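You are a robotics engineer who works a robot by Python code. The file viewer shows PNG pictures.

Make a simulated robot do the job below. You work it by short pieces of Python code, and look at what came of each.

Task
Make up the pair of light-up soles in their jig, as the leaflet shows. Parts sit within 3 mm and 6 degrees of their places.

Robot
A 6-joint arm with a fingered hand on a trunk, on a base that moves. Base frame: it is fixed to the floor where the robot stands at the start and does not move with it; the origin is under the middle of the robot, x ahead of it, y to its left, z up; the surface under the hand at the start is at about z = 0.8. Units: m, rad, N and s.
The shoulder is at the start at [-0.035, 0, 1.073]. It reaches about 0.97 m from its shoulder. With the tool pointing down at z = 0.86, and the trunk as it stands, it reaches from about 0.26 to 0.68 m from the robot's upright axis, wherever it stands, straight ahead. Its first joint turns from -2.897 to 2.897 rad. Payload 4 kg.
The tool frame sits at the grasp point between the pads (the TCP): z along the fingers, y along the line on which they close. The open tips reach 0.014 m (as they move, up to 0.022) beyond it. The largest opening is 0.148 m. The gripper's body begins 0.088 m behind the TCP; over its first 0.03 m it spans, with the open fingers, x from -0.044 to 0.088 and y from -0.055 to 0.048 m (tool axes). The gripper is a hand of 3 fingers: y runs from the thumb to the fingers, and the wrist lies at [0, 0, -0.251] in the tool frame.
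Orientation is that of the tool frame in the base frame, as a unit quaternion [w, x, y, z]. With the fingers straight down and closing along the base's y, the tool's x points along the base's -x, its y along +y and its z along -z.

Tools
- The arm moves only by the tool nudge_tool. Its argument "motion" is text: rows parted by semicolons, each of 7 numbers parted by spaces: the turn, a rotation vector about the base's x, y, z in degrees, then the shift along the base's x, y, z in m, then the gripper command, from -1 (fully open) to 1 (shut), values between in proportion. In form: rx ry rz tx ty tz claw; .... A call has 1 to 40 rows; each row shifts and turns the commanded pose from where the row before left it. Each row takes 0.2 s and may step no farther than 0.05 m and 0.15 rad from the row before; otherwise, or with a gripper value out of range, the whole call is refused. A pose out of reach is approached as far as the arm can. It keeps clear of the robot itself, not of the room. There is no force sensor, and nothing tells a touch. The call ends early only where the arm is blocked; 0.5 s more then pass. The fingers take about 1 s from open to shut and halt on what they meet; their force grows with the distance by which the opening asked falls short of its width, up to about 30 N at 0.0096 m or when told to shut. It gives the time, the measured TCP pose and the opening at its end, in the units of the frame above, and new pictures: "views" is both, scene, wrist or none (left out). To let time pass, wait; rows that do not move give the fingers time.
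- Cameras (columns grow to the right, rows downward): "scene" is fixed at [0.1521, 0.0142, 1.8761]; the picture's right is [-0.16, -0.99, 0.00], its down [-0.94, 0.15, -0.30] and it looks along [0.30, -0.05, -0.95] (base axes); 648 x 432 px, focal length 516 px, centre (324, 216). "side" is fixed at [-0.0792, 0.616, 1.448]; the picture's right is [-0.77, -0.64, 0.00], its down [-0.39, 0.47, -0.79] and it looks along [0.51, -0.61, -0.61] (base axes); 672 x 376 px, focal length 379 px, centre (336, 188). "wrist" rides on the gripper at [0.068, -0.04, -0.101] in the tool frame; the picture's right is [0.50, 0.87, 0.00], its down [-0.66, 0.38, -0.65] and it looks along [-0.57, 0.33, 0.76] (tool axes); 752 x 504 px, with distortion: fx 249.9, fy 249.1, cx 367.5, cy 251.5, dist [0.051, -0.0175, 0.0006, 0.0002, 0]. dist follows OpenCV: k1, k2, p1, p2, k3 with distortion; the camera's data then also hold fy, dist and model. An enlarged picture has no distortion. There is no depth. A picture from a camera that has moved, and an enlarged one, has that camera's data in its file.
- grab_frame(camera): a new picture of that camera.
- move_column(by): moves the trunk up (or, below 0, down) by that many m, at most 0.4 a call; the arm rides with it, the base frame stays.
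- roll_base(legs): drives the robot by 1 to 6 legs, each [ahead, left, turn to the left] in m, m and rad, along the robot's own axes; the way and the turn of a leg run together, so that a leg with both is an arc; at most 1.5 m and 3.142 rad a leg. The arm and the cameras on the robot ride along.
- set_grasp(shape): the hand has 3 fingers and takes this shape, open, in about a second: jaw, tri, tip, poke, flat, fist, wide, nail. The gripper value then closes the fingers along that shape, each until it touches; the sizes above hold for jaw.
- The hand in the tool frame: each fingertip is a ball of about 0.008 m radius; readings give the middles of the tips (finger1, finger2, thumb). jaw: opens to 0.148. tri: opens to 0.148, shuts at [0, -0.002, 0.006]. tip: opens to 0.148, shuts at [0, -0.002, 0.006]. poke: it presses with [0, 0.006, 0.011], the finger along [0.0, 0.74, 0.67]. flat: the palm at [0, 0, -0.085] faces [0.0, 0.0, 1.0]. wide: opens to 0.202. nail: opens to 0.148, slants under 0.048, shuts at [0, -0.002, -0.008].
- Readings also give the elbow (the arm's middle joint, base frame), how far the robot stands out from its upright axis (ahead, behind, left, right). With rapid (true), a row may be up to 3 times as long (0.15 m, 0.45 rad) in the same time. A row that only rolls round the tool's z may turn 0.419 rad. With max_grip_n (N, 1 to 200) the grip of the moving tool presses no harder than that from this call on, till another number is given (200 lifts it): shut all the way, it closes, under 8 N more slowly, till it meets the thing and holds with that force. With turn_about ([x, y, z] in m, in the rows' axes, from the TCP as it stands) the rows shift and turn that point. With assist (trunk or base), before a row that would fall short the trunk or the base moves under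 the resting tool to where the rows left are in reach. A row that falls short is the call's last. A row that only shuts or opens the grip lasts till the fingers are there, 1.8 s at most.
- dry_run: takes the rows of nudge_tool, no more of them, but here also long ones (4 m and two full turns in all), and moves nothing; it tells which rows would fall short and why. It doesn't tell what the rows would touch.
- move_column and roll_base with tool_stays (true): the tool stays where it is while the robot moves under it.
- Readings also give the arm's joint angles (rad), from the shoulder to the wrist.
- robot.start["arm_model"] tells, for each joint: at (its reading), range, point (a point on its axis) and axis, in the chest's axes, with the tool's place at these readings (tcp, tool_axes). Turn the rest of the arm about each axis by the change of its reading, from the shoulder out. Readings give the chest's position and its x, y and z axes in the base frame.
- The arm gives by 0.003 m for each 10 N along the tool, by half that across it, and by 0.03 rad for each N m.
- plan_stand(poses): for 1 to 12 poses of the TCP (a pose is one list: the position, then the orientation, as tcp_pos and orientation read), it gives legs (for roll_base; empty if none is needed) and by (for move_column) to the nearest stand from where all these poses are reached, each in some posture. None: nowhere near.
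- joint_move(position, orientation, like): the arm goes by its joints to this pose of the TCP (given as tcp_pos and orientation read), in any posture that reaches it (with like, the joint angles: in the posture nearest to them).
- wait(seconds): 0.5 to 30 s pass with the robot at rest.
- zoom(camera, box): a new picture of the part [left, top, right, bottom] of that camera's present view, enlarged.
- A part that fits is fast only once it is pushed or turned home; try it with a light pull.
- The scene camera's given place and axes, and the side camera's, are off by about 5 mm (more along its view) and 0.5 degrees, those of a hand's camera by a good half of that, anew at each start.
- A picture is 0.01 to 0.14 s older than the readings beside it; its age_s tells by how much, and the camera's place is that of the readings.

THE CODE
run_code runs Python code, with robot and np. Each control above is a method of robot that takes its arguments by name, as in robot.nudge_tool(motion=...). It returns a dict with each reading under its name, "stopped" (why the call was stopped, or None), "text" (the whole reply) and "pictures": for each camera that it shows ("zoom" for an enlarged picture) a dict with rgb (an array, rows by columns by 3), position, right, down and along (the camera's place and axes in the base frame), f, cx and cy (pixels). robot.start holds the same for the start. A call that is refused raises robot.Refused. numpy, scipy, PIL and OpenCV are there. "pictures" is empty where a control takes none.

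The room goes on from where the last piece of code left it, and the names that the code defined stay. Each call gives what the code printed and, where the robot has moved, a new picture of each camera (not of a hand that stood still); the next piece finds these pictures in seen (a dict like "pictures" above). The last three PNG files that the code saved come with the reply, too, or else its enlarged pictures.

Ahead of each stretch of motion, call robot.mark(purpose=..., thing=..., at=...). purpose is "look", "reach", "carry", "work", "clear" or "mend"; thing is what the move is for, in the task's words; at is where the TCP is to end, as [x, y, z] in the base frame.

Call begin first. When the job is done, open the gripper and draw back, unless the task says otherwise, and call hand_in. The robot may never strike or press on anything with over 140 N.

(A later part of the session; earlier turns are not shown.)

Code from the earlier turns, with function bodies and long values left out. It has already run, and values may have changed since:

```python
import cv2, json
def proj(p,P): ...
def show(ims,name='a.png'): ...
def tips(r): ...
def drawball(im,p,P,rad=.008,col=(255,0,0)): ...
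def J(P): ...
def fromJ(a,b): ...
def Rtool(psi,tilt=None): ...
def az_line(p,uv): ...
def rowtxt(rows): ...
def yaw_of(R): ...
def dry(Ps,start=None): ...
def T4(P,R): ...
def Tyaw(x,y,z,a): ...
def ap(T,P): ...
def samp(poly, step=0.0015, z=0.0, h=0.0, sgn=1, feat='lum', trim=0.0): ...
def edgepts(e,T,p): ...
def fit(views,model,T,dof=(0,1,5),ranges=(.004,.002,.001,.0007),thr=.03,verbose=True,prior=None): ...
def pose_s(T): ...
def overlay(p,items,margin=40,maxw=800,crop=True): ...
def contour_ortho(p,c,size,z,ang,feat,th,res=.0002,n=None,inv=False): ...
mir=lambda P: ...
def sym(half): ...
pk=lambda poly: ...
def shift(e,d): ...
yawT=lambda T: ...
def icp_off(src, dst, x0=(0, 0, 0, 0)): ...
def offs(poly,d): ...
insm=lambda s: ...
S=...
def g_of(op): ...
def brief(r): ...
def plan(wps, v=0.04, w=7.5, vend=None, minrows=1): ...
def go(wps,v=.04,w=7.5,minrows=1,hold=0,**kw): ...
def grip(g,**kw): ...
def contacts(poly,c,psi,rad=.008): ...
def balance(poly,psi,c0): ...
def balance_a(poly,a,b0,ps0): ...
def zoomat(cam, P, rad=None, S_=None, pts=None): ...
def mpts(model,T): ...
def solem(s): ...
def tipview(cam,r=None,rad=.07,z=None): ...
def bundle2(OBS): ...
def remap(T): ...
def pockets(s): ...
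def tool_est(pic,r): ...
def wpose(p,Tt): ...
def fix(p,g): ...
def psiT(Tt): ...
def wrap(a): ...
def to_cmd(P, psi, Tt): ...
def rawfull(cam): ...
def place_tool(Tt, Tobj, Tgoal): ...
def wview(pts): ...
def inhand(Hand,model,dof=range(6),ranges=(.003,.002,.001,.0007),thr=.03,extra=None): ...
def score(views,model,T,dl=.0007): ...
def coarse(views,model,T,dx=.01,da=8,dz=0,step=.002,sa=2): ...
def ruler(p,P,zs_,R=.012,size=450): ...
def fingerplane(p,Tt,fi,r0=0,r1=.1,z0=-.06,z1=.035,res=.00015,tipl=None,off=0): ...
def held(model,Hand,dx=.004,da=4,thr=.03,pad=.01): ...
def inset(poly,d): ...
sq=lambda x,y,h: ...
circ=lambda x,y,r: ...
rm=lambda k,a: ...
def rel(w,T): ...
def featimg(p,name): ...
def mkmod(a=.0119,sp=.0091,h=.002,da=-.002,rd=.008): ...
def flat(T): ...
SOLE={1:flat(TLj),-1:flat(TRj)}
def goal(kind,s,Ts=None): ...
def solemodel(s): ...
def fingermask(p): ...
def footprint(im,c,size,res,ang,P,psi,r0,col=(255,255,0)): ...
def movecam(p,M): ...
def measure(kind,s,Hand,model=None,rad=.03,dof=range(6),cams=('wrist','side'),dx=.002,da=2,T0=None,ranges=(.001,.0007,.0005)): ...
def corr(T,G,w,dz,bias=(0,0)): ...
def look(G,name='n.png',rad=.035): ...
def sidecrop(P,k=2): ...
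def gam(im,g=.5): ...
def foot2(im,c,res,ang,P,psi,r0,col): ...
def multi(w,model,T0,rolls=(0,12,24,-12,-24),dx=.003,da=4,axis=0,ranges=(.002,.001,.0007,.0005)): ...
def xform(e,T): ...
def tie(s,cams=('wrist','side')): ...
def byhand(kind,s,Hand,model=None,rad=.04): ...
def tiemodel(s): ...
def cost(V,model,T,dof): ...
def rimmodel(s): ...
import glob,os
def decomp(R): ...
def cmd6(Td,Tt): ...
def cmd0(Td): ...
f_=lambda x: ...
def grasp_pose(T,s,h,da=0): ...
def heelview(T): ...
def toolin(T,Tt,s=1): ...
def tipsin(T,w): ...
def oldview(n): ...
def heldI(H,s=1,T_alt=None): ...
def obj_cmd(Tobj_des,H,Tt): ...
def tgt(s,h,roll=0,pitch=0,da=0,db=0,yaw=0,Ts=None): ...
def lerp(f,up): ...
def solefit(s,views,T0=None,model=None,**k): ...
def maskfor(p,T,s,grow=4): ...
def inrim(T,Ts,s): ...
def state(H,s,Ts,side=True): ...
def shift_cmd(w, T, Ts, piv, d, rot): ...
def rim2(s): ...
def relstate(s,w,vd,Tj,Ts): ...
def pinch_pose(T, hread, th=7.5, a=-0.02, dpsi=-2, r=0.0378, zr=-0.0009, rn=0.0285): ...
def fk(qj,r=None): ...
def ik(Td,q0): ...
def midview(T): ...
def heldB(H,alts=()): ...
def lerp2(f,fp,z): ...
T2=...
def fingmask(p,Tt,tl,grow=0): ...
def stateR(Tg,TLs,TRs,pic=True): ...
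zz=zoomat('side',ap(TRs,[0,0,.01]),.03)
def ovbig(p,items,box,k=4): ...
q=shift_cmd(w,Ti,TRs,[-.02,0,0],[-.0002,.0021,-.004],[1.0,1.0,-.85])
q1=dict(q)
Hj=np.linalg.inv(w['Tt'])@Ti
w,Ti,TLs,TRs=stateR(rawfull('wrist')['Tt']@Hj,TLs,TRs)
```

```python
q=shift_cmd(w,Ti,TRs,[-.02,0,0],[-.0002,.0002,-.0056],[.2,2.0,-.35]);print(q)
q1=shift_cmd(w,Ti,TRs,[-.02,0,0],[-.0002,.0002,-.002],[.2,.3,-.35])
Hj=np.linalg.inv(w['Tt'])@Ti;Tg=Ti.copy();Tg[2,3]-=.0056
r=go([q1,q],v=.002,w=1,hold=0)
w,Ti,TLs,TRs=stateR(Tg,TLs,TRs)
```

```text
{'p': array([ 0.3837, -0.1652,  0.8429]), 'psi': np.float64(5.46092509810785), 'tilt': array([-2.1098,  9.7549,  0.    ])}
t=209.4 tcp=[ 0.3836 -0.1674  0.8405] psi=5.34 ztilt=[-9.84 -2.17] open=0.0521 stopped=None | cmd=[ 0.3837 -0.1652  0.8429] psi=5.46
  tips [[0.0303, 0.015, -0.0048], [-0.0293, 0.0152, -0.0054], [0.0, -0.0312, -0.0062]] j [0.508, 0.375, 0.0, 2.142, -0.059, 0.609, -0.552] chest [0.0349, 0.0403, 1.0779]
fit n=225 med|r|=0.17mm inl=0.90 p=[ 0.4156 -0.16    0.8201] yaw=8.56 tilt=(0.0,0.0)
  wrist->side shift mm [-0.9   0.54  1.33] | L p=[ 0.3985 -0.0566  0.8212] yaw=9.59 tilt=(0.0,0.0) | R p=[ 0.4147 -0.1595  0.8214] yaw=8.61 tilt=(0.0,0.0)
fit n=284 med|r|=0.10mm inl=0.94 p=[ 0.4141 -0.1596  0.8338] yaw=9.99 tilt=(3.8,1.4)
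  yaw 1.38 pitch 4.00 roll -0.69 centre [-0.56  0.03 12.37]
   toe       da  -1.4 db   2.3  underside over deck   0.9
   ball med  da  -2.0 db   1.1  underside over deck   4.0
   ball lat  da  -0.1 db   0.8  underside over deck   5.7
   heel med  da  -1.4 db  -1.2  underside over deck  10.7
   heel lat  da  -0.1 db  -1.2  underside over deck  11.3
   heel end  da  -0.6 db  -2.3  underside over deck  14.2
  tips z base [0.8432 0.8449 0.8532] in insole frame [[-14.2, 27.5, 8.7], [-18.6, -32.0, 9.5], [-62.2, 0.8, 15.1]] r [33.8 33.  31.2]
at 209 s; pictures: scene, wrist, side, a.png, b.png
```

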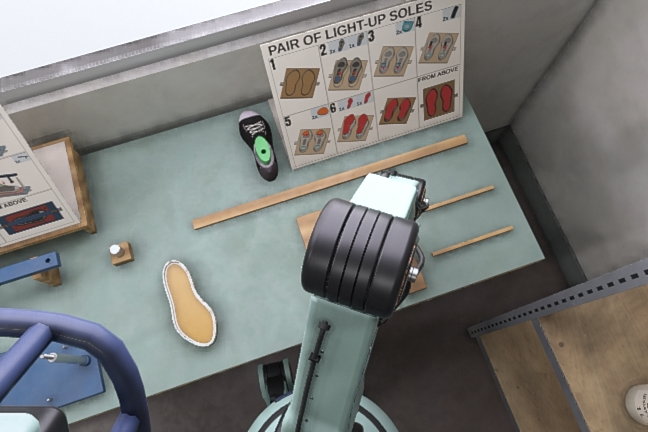

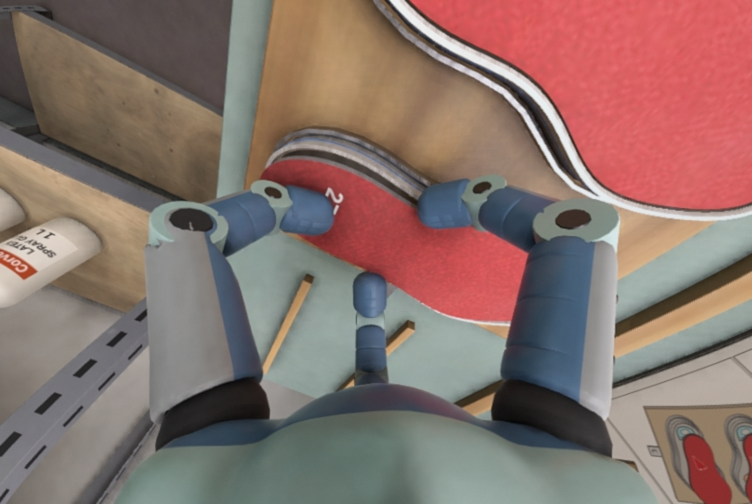

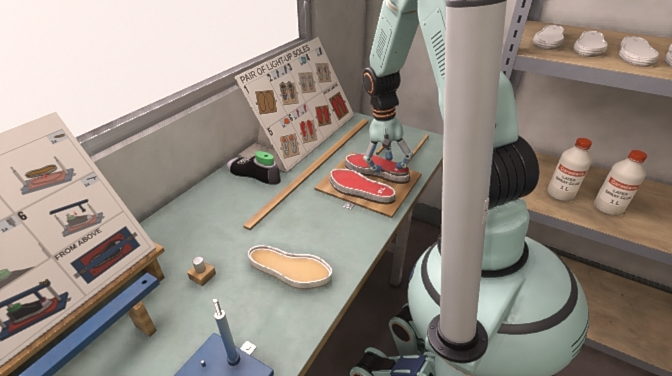

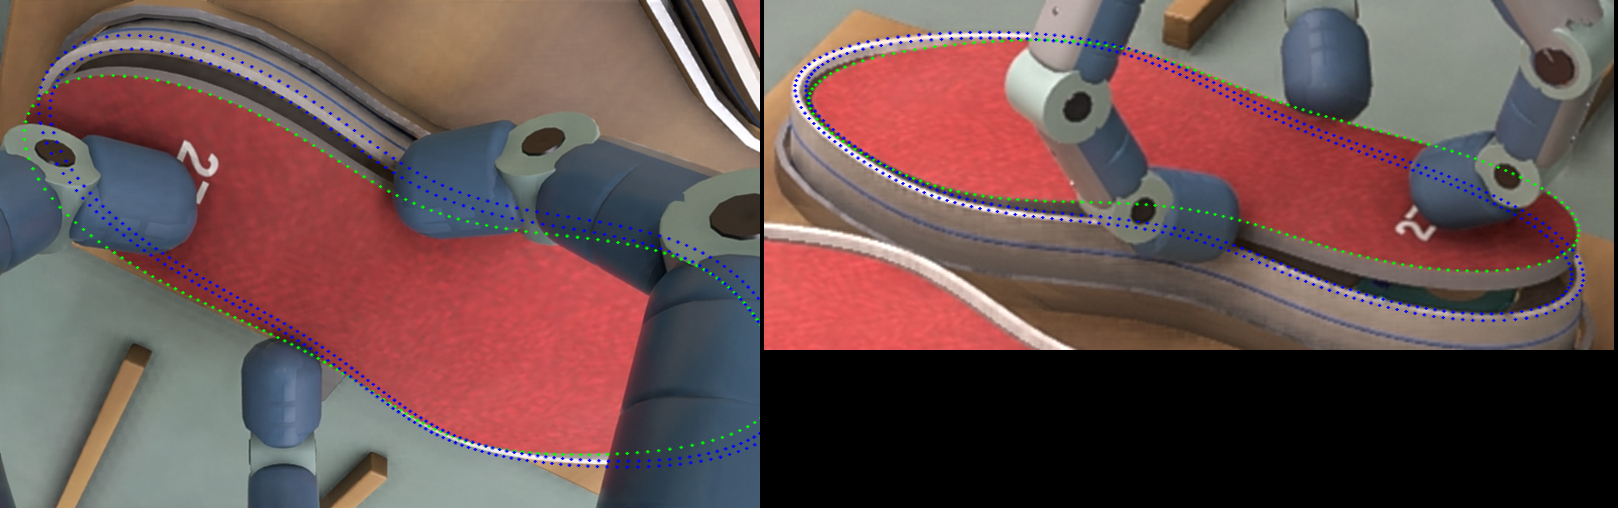

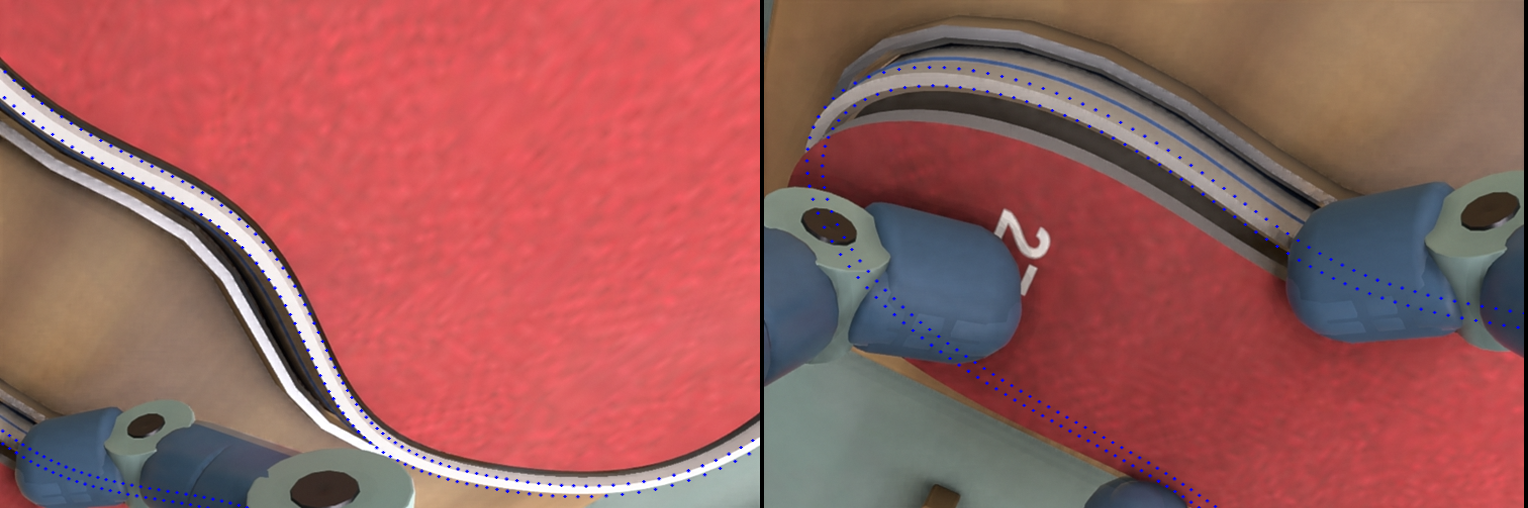

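```python
def finalR(Ti,TRs):
    w=midview(Ti);wr=zoomat('wrist',None,pts=ap(SOLE[-1],np.array([[-.1,0,0],[-.07,.035,0],[-.07,-.03,0],[0,.04,0],[0,-.03,0]])))
    wf=zoomat('wrist',None,pts=ap(SOLE[-1],np.array([[-.01,-.03,0],[.07,-.035,0],[.03,0,0]])))
    Tw=fit([w,wr,wf],insm(-1),Ti,dof=(0,1,2,5),ranges=(.003,.002,.001,.0007),thr=.05)
    def mk(v,T):
        v=dict(v);v['mask']=maskfor(v,T,-1,3)|fingmask(v,None,None);return v
    ws=[mk(v,Tw) for v in (wr,wf)];best=None
    for dy in (-.001,0,.001):
      for dyaw in (-.5,0,.6):
        T0=TRs@Tyaw(0,dy,0,np.radians(dyaw));T0[:3,3]+=Tw[:3,3]-Ti[:3,3]
        T=fit(ws,rim2(-1),T0,dof=(0,1,2,5),ranges=(.001,.0007,.0005),verbose=False,thr=.02);sc=score(ws,rim2(-1),T,.0003)
        if best is None or sc>best[0]:best=(sc,T)
    Tr=best[1];print('wrist rim %.2f'%best[0],pose_s(Tr));inrim(Tw,Tr,-1)
    zz=zoomat('side',ap(TRs,[0,0,.01]),.03)
    Tsi=fit([zz],insm(-1),Ti,dof=(0,1,5),ranges=(.002,.001,.0007),thr=.05);zm=mk(zz,Tsi);best=None
    for dy in (-.001,0,.001):
      for dyaw in (-.5,0,.6):
        T=fit([zm],rim2(-1),TRs@Tyaw(0,dy,0,np.radians(dyaw)),dof=(0,1,5),ranges=(.001,.0007,.0005),verbose=False);sc=score([zm],rim2(-1),T,.0003)
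        if best is None or sc>best[0]:best=(sc,T)
    Tsr=best[1];print('side rim %.2f'%best[0],pose_s(Tsr));inrim(Tsi,Tsr,-1)
    show([overlay(v,[(rim2(-1),Tr,(0,0,255)),(insm(-1),Tw,(0,255,0))],crop=False,maxw=800) for v in (wr,wf)],'b.png')
    show([ovbig(zz,[(rim2(-1),Tsr,(0,0,255)),(insm(-1),Tsi,(0,255,0))],(130,110,540,280),4)],'a.png')
    return w,Tw,Tr
w_,Tw,Tr=finalR(Ti,TRs)
```

```text
fit n=229 med|r|=0.05mm inl=0.95 p=[ 0.4148 -0.1602  0.8324] yaw=9.96 tilt=(3.8,1.4)
wrist rim 9.72 p=[ 0.4154 -0.1599  0.8198] yaw=8.80 tilt=(0.0,0.0)
  yaw 1.15 pitch 4.00 roll -0.69 centre [-0.63 -0.2  12.58]
   toe       da  -1.4 db   1.7  underside over deck   1.1
   ball med  da  -1.9 db   0.7  underside over deck   4.2
   ball lat  da  -0.3 db   0.4  underside over deck   5.9
   heel med  da  -1.3 db  -1.2  underside over deck  10.9
   heel lat  da  -0.3 db  -1.2  underside over deck  11.5
   heel end  da  -0.7 db  -2.1  underside over deck  14.4
fit n=168 med|r|=0.12mm inl=0.98 p=[ 0.4143 -0.1594  0.8338] yaw=9.81 tilt=(3.8,1.4)
side rim 8.28 p=[ 0.4146 -0.1595  0.8214] yaw=8.61 tilt=(0.0,0.0)
  yaw 1.21 pitch 4.00 roll -0.69 centre [-0.27  0.09 12.37]
   toe       da  -1.0 db   2.0  underside over deck   0.9
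   ball med  da  -1.5 db   1.0  underside over deck   4.0
   ball lat  da   0.1 db   0.8  underside over deck   5.7
   heel med  da  -1.0 db  -1.0  underside over deck  10.7
   heel lat  da   0.1 db  -1.0  underside over deck  11.3
   heel end  da  -0.3 db  -1.9  underside over deck  14.2
at 209 s; pictures: b.png, a.png
```

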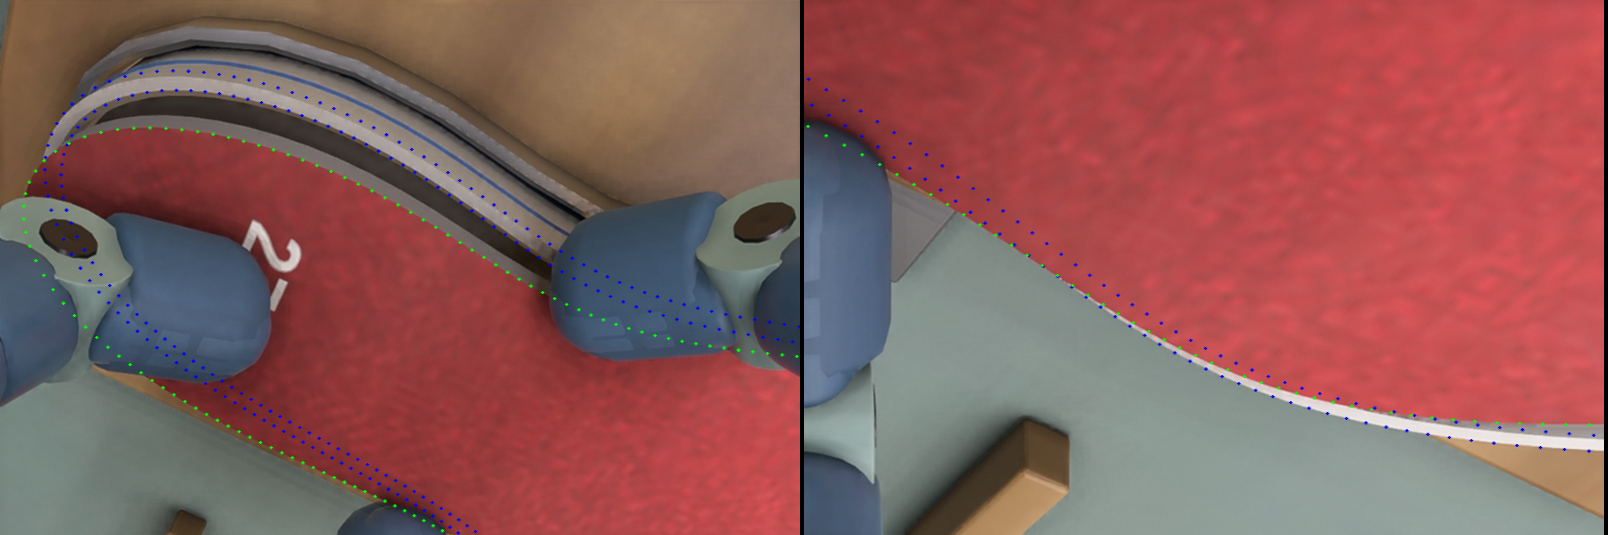

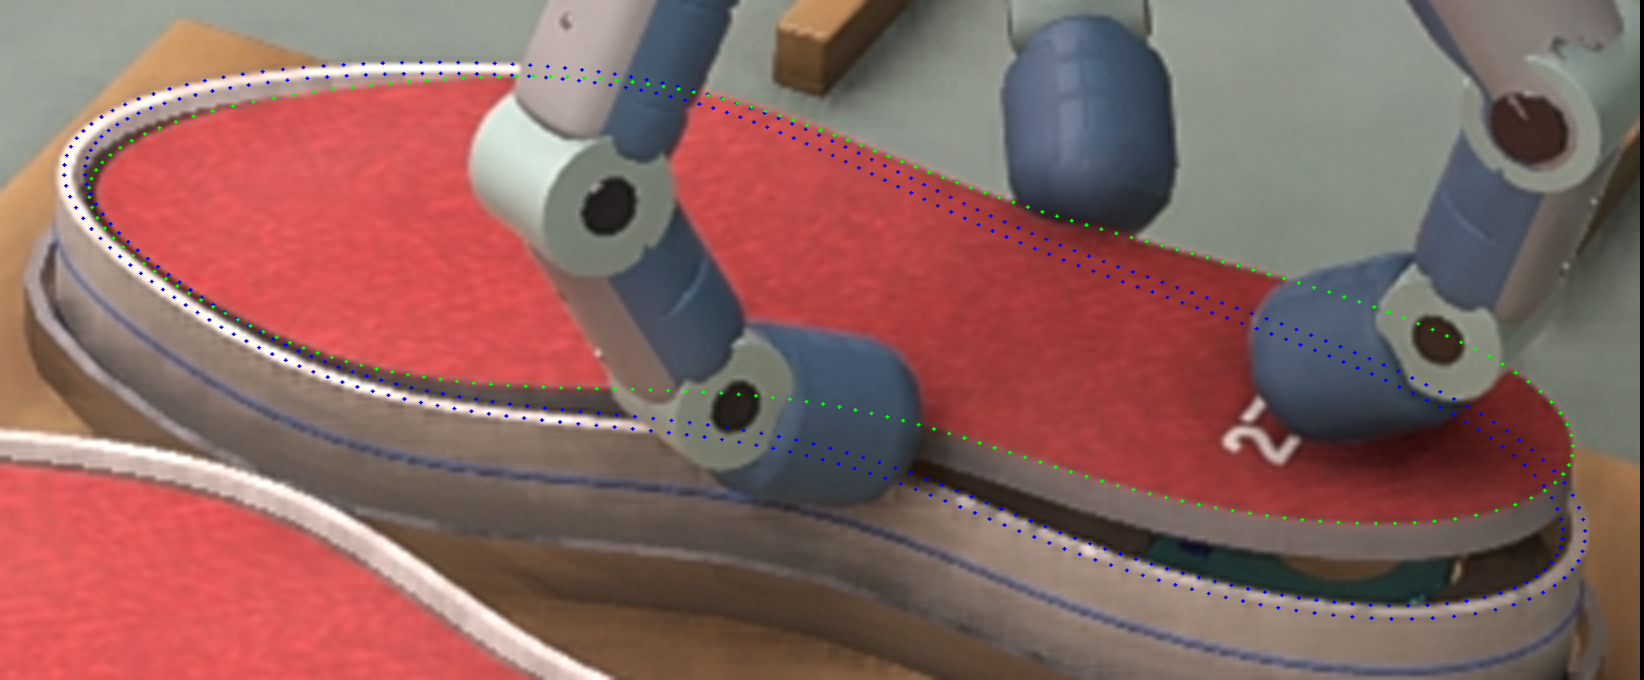

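```python
q=shift_cmd(w,Ti,TRs,[-.02,0,0],[.0005,.0006,-.0005],[0,0,-1.05]);print(q)
r=go([q],v=.001,w=.6,hold=1)
Tg=Ti@Tyaw(-.02,0,0,0)@Tyaw(.0005,.0006,-.0005,np.radians(-1))@Tyaw(.02,0,0,0)
w,Ti,TLs,TRs=stateR(Tg,TLs,TRs,pic=False)
w_,Tw,Tr=finalR(Ti,TRs)
```

```text
{'p': array([ 0.3841, -0.1644,  0.8424]), 'psi': np.float64(4.410925098107839), 'tilt': array([-1.9307,  9.7919,  0.    ])}
t=210.1 tcp=[ 0.3853 -0.1659  0.8409] psi=4.29 ztilt=[-9.86 -1.91] open=0.0521 stopped=None | cmd=[ 0.3841 -0.1644  0.8424] psi=4.41
  tips [[0.0303, 0.015, -0.0048], [-0.0293, 0.0152, -0.0054], [0.0, -0.0312, -0.0062]] j [0.506, 0.377, 0.0, 2.138, -0.056, 0.613, -0.534] chest [0.0349, 0.0402, 1.0779]
fit n=227 med|r|=0.20mm inl=0.94 p=[ 0.4155 -0.1602  0.8212] yaw=8.14 tilt=(0.0,0.0)
  wrist->side shift mm [-1.01  0.56  0.19] | L p=[ 0.3979 -0.0567  0.8212] yaw=9.90 tilt=(0.0,0.0) | R p=[ 0.4145 -0.1596  0.8214] yaw=8.59 tilt=(0.0,0.0)
fit n=283 med|r|=0.10mm inl=0.96 p=[ 0.4156 -0.159   0.8336] yaw=8.99 tilt=(3.9,1.2)
  yaw 0.40 pitch 4.03 roll -0.58 centre [ 1.15  0.46 12.13]
   toe       da   0.5 db   1.1  underside over deck   0.6
   ball med  da   0.4 db   0.7  underside over deck   3.8
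   ball lat  da   1.0 db   0.6  underside over deck   5.4
   heel med  da   0.8 db   0.1  underside over deck  10.5
   heel lat  da   1.1 db   0.1  underside over deck  11.0
   heel end  da   1.0 db  -0.2  underside over deck  14.0
  tips z base [0.8426 0.8444 0.8526] in insole frame [[-14.5, 27.4, 8.3], [-18.6, -32.1, 9.2], [-62.4, 0.5, 14.7]] r [33.8 33.  31.2]
fit n=226 med|r|=0.04mm inl=0.97 p=[ 0.4165 -0.1598  0.8331] yaw=8.49 tilt=(3.9,1.2)
wrist rim 9.88 p=[ 0.4154 -0.1599  0.821 ] yaw=8.50 tilt=(0.0,0.0)
  yaw -0.02 pitch 4.03 roll -0.58 centre [ 1.17 -0.05 12.12]
   toe       da   0.6 db  -0.1  underside over deck   0.6
   ball med  da   0.7 db  -0.1  underside over deck   3.8
   ball lat  da   0.8 db  -0.1  underside over deck   5.4
   heel med  da   0.9 db  -0.1  underside over deck  10.5
   heel lat  da   1.0 db  -0.1  underside over deck  11.0
   heel end  da   1.1 db  -0.1  underside over deck  14.0
fit n=166 med|r|=0.13mm inl=0.96 p=[ 0.4157 -0.1591  0.8336] yaw=8.86 tilt=(3.9,1.2)
side rim 8.44 p=[ 0.4146 -0.1595  0.8214] yaw=8.59 tilt=(0.0,0.0)
  yaw 0.27 pitch 4.03 roll -0.58 centre [ 1.14  0.32 12.13]
   toe       da   0.5 db   0.7  underside over deck   0.6
   ball med  da   0.5 db   0.5  underside over deck   3.8
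   ball lat  da   0.9 db   0.4  underside over deck   5.4
   heel med  da   0.8 db   0.0  underside over deck  10.5
   heel lat  da   1.1 db   0.0  underside over deck  11.0
   heel end  da   1.0 db  -0.2  underside over deck  14.0
at 210 s; pictures: scene, wrist, side, b.png, a.png
```

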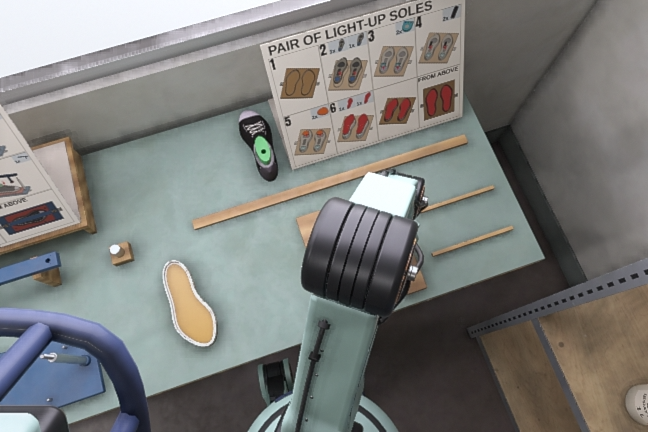

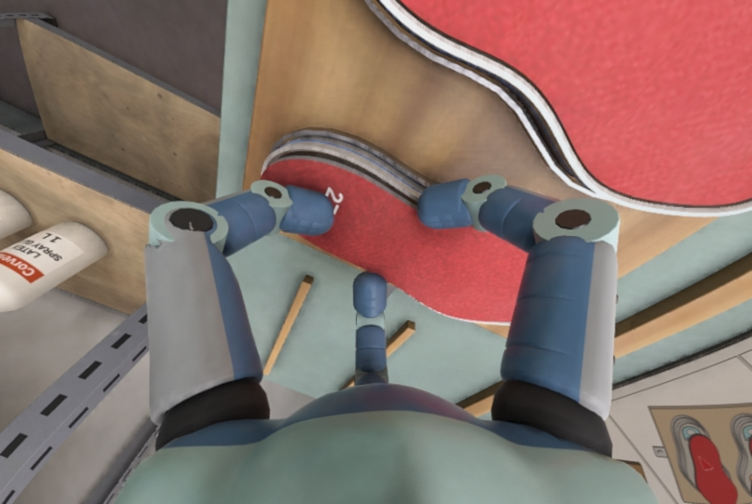

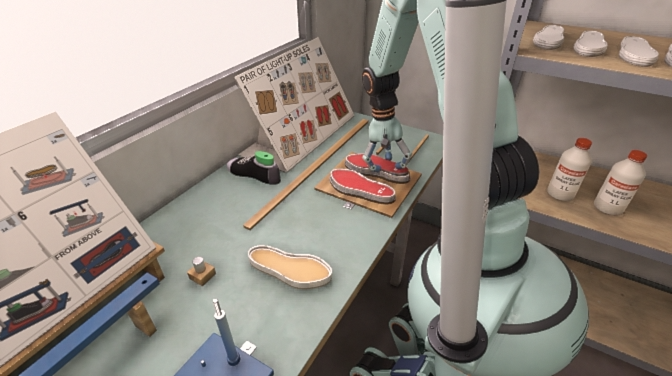

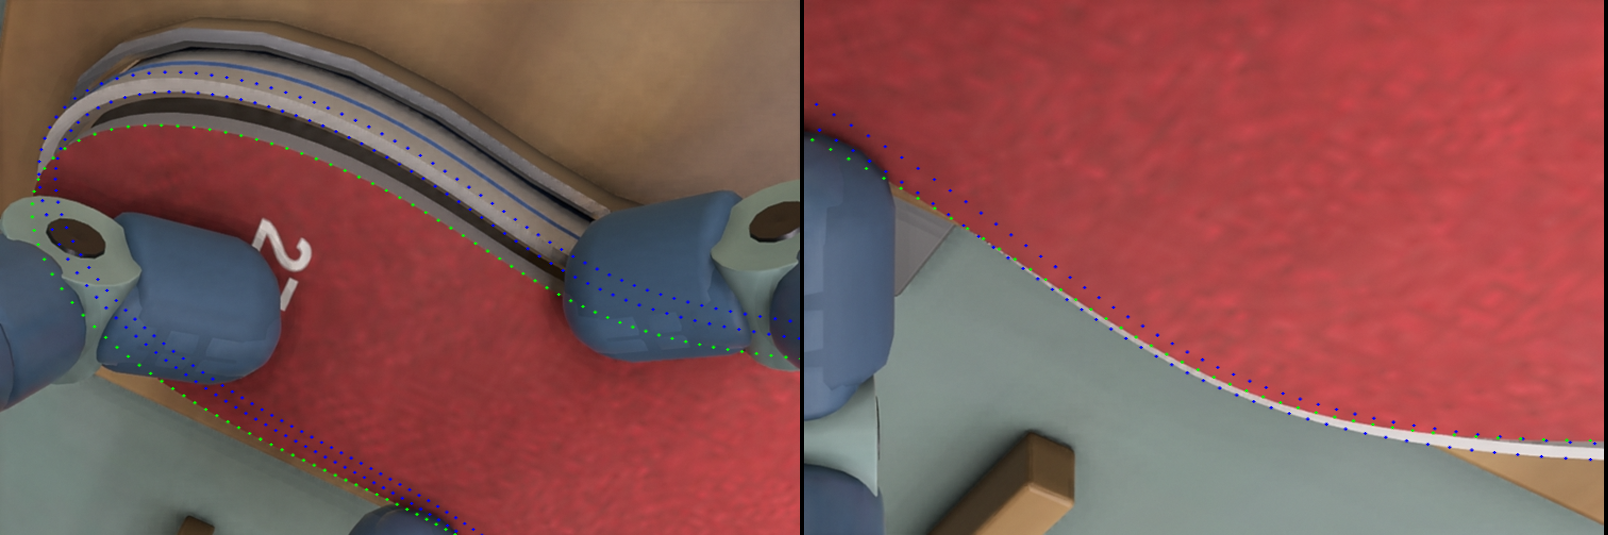

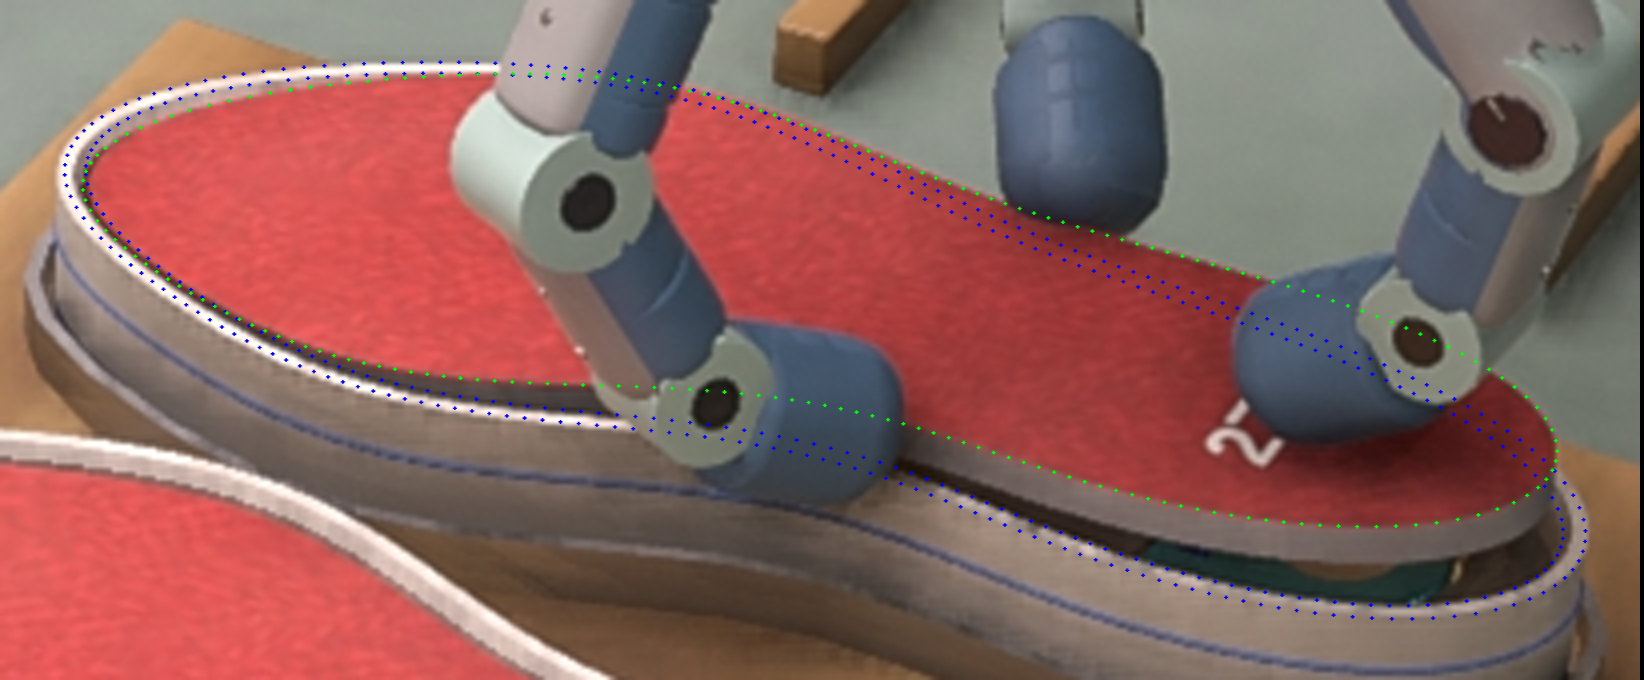

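```python
robot.mark(purpose='clear',thing='right insole (27 R)',at=[float(v) for v in S['p']+[0,0,.0045]])
r=go([dict(g=g_of(.063),d=[0,0,.0018]),dict(d=[0,0,.0027])],v=.003,hold=1)
Tg=tgt(-1,.0047,Ts=TRs)
w=midview(Tg);zz=zoomat('side',ap(TRs,[0,0,.01]),.03)
show([gam(w['rgb'],.8),cv2.resize(zz['rgb'][80:330,130:540],None,fx=2,fy=2,interpolation=cv2.INTER_CUBIC)],'a.png')
```

```text
t=211.2 tcp=[ 0.3855 -0.1657  0.8461] psi=4.28 ztilt=[-9.78 -1.99] open=0.0619 stopped=None | cmd=[ 0.3841 -0.1644  0.8469] psi=4.41
  tips [[0.0328, 0.0179, 0.0], [-0.034, 0.0205, 0.0007], [-0.0004, -0.0389, 0.0012]] j [0.508, 0.367, 0.0, 2.136, -0.052, 0.625, -0.541] chest [0.0347, 0.0402, 1.0779]
at 211 s; pictures: scene, wrist, side, a.png
```

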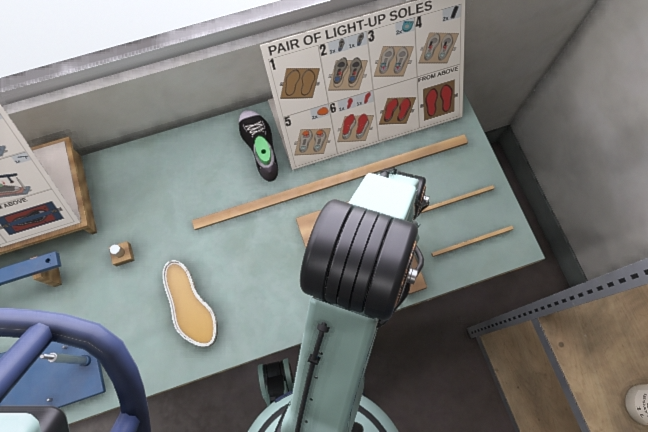

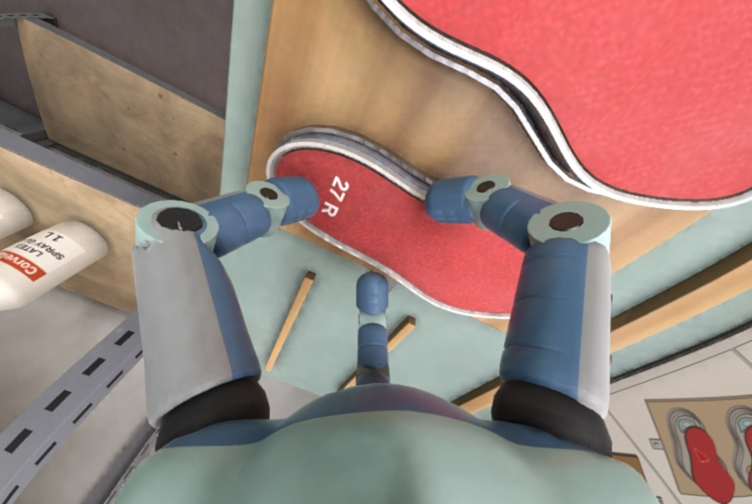

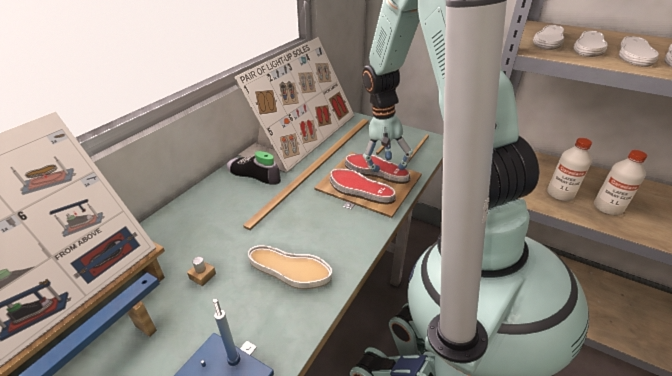

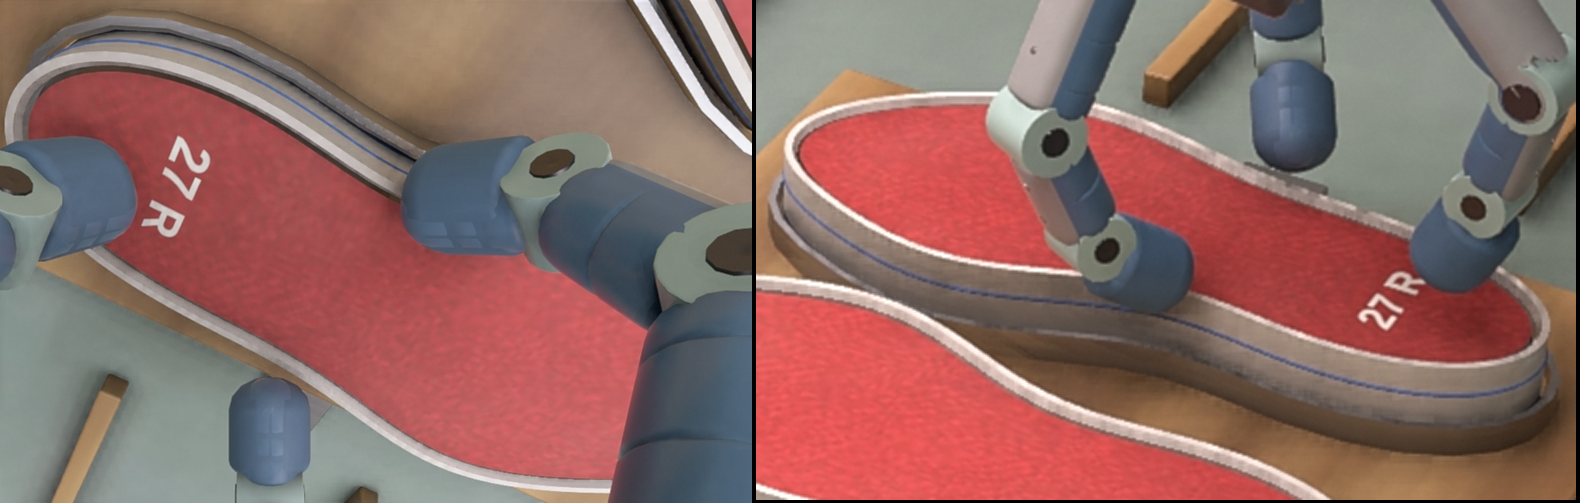

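```python
pe=np.array([.41,-.37,.96])
robot.mark(purpose='clear',thing='pair of light-up soles',at=[float(v) for v in pe])
wps=[dict(d=[0,0,.025],v=.015),dict(p=[.392,-.23,.925],tilt=S['tilt']*.5,g=-.5),dict(p=pe,tilt=[0,0,0],g=-1)]
rows,_=plan(wps,.035,7.5);d=robot.dry_run(motion=rowtxt(rows));print(len(rows),d['text'][:100])
if 'every row' in d['text']: r=go(wps,v=.035,hold=0)
allp=np.vstack([mpts(rimmodel(1),SOLE[1]),mpts(rimmodel(-1),SOLE[-1])]);allp=allp.mean(0)+(allp-allp.mean(0))*1.25
fs_=zoomat('scene',None,pts=allp);fd_=zoomat('side',None,pts=allp)
show([cv2.resize(fs_['rgb'],None,fx=2,fy=2,interpolation=cv2.INTER_CUBIC)],'a.png');show([cv2.resize(fd_['rgb'],None,fx=2,fy=2,interpolation=cv2.INTER_CUBIC)],'b.png')
z=robot.zoom(camera='scene',box=[250,0,500,175])['pictures']['zoom'];show([cv2.resize(z['rgb'],None,fx=2,fy=2,interpolation=cv2.INTER_CUBIC)],'c.png')
```

```text
11 every row is in reach
fingertips at the last pose, as now bent (base frame): [[0.426, -0.338, 0.958]
t=213.9 tcp=[ 0.4102 -0.3703  0.9579] psi=4.62 ztilt=[-0.25  0.23] open=0.1479 stopped=None | cmd=[ 0.41 -0.37  0.96] psi=4.41
  tips [[0.071, 0.0413, 0.0056], [-0.0711, 0.0412, 0.0057], [-0.0002, -0.0822, 0.0062]] j [0.913, 0.45, 0.0, 1.604, 0.159, 0.993, -1.073] chest [0.0348, 0.0404, 1.0779]
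at 214 s; pictures: scene, wrist, side, a.png, b.png, c.png
```

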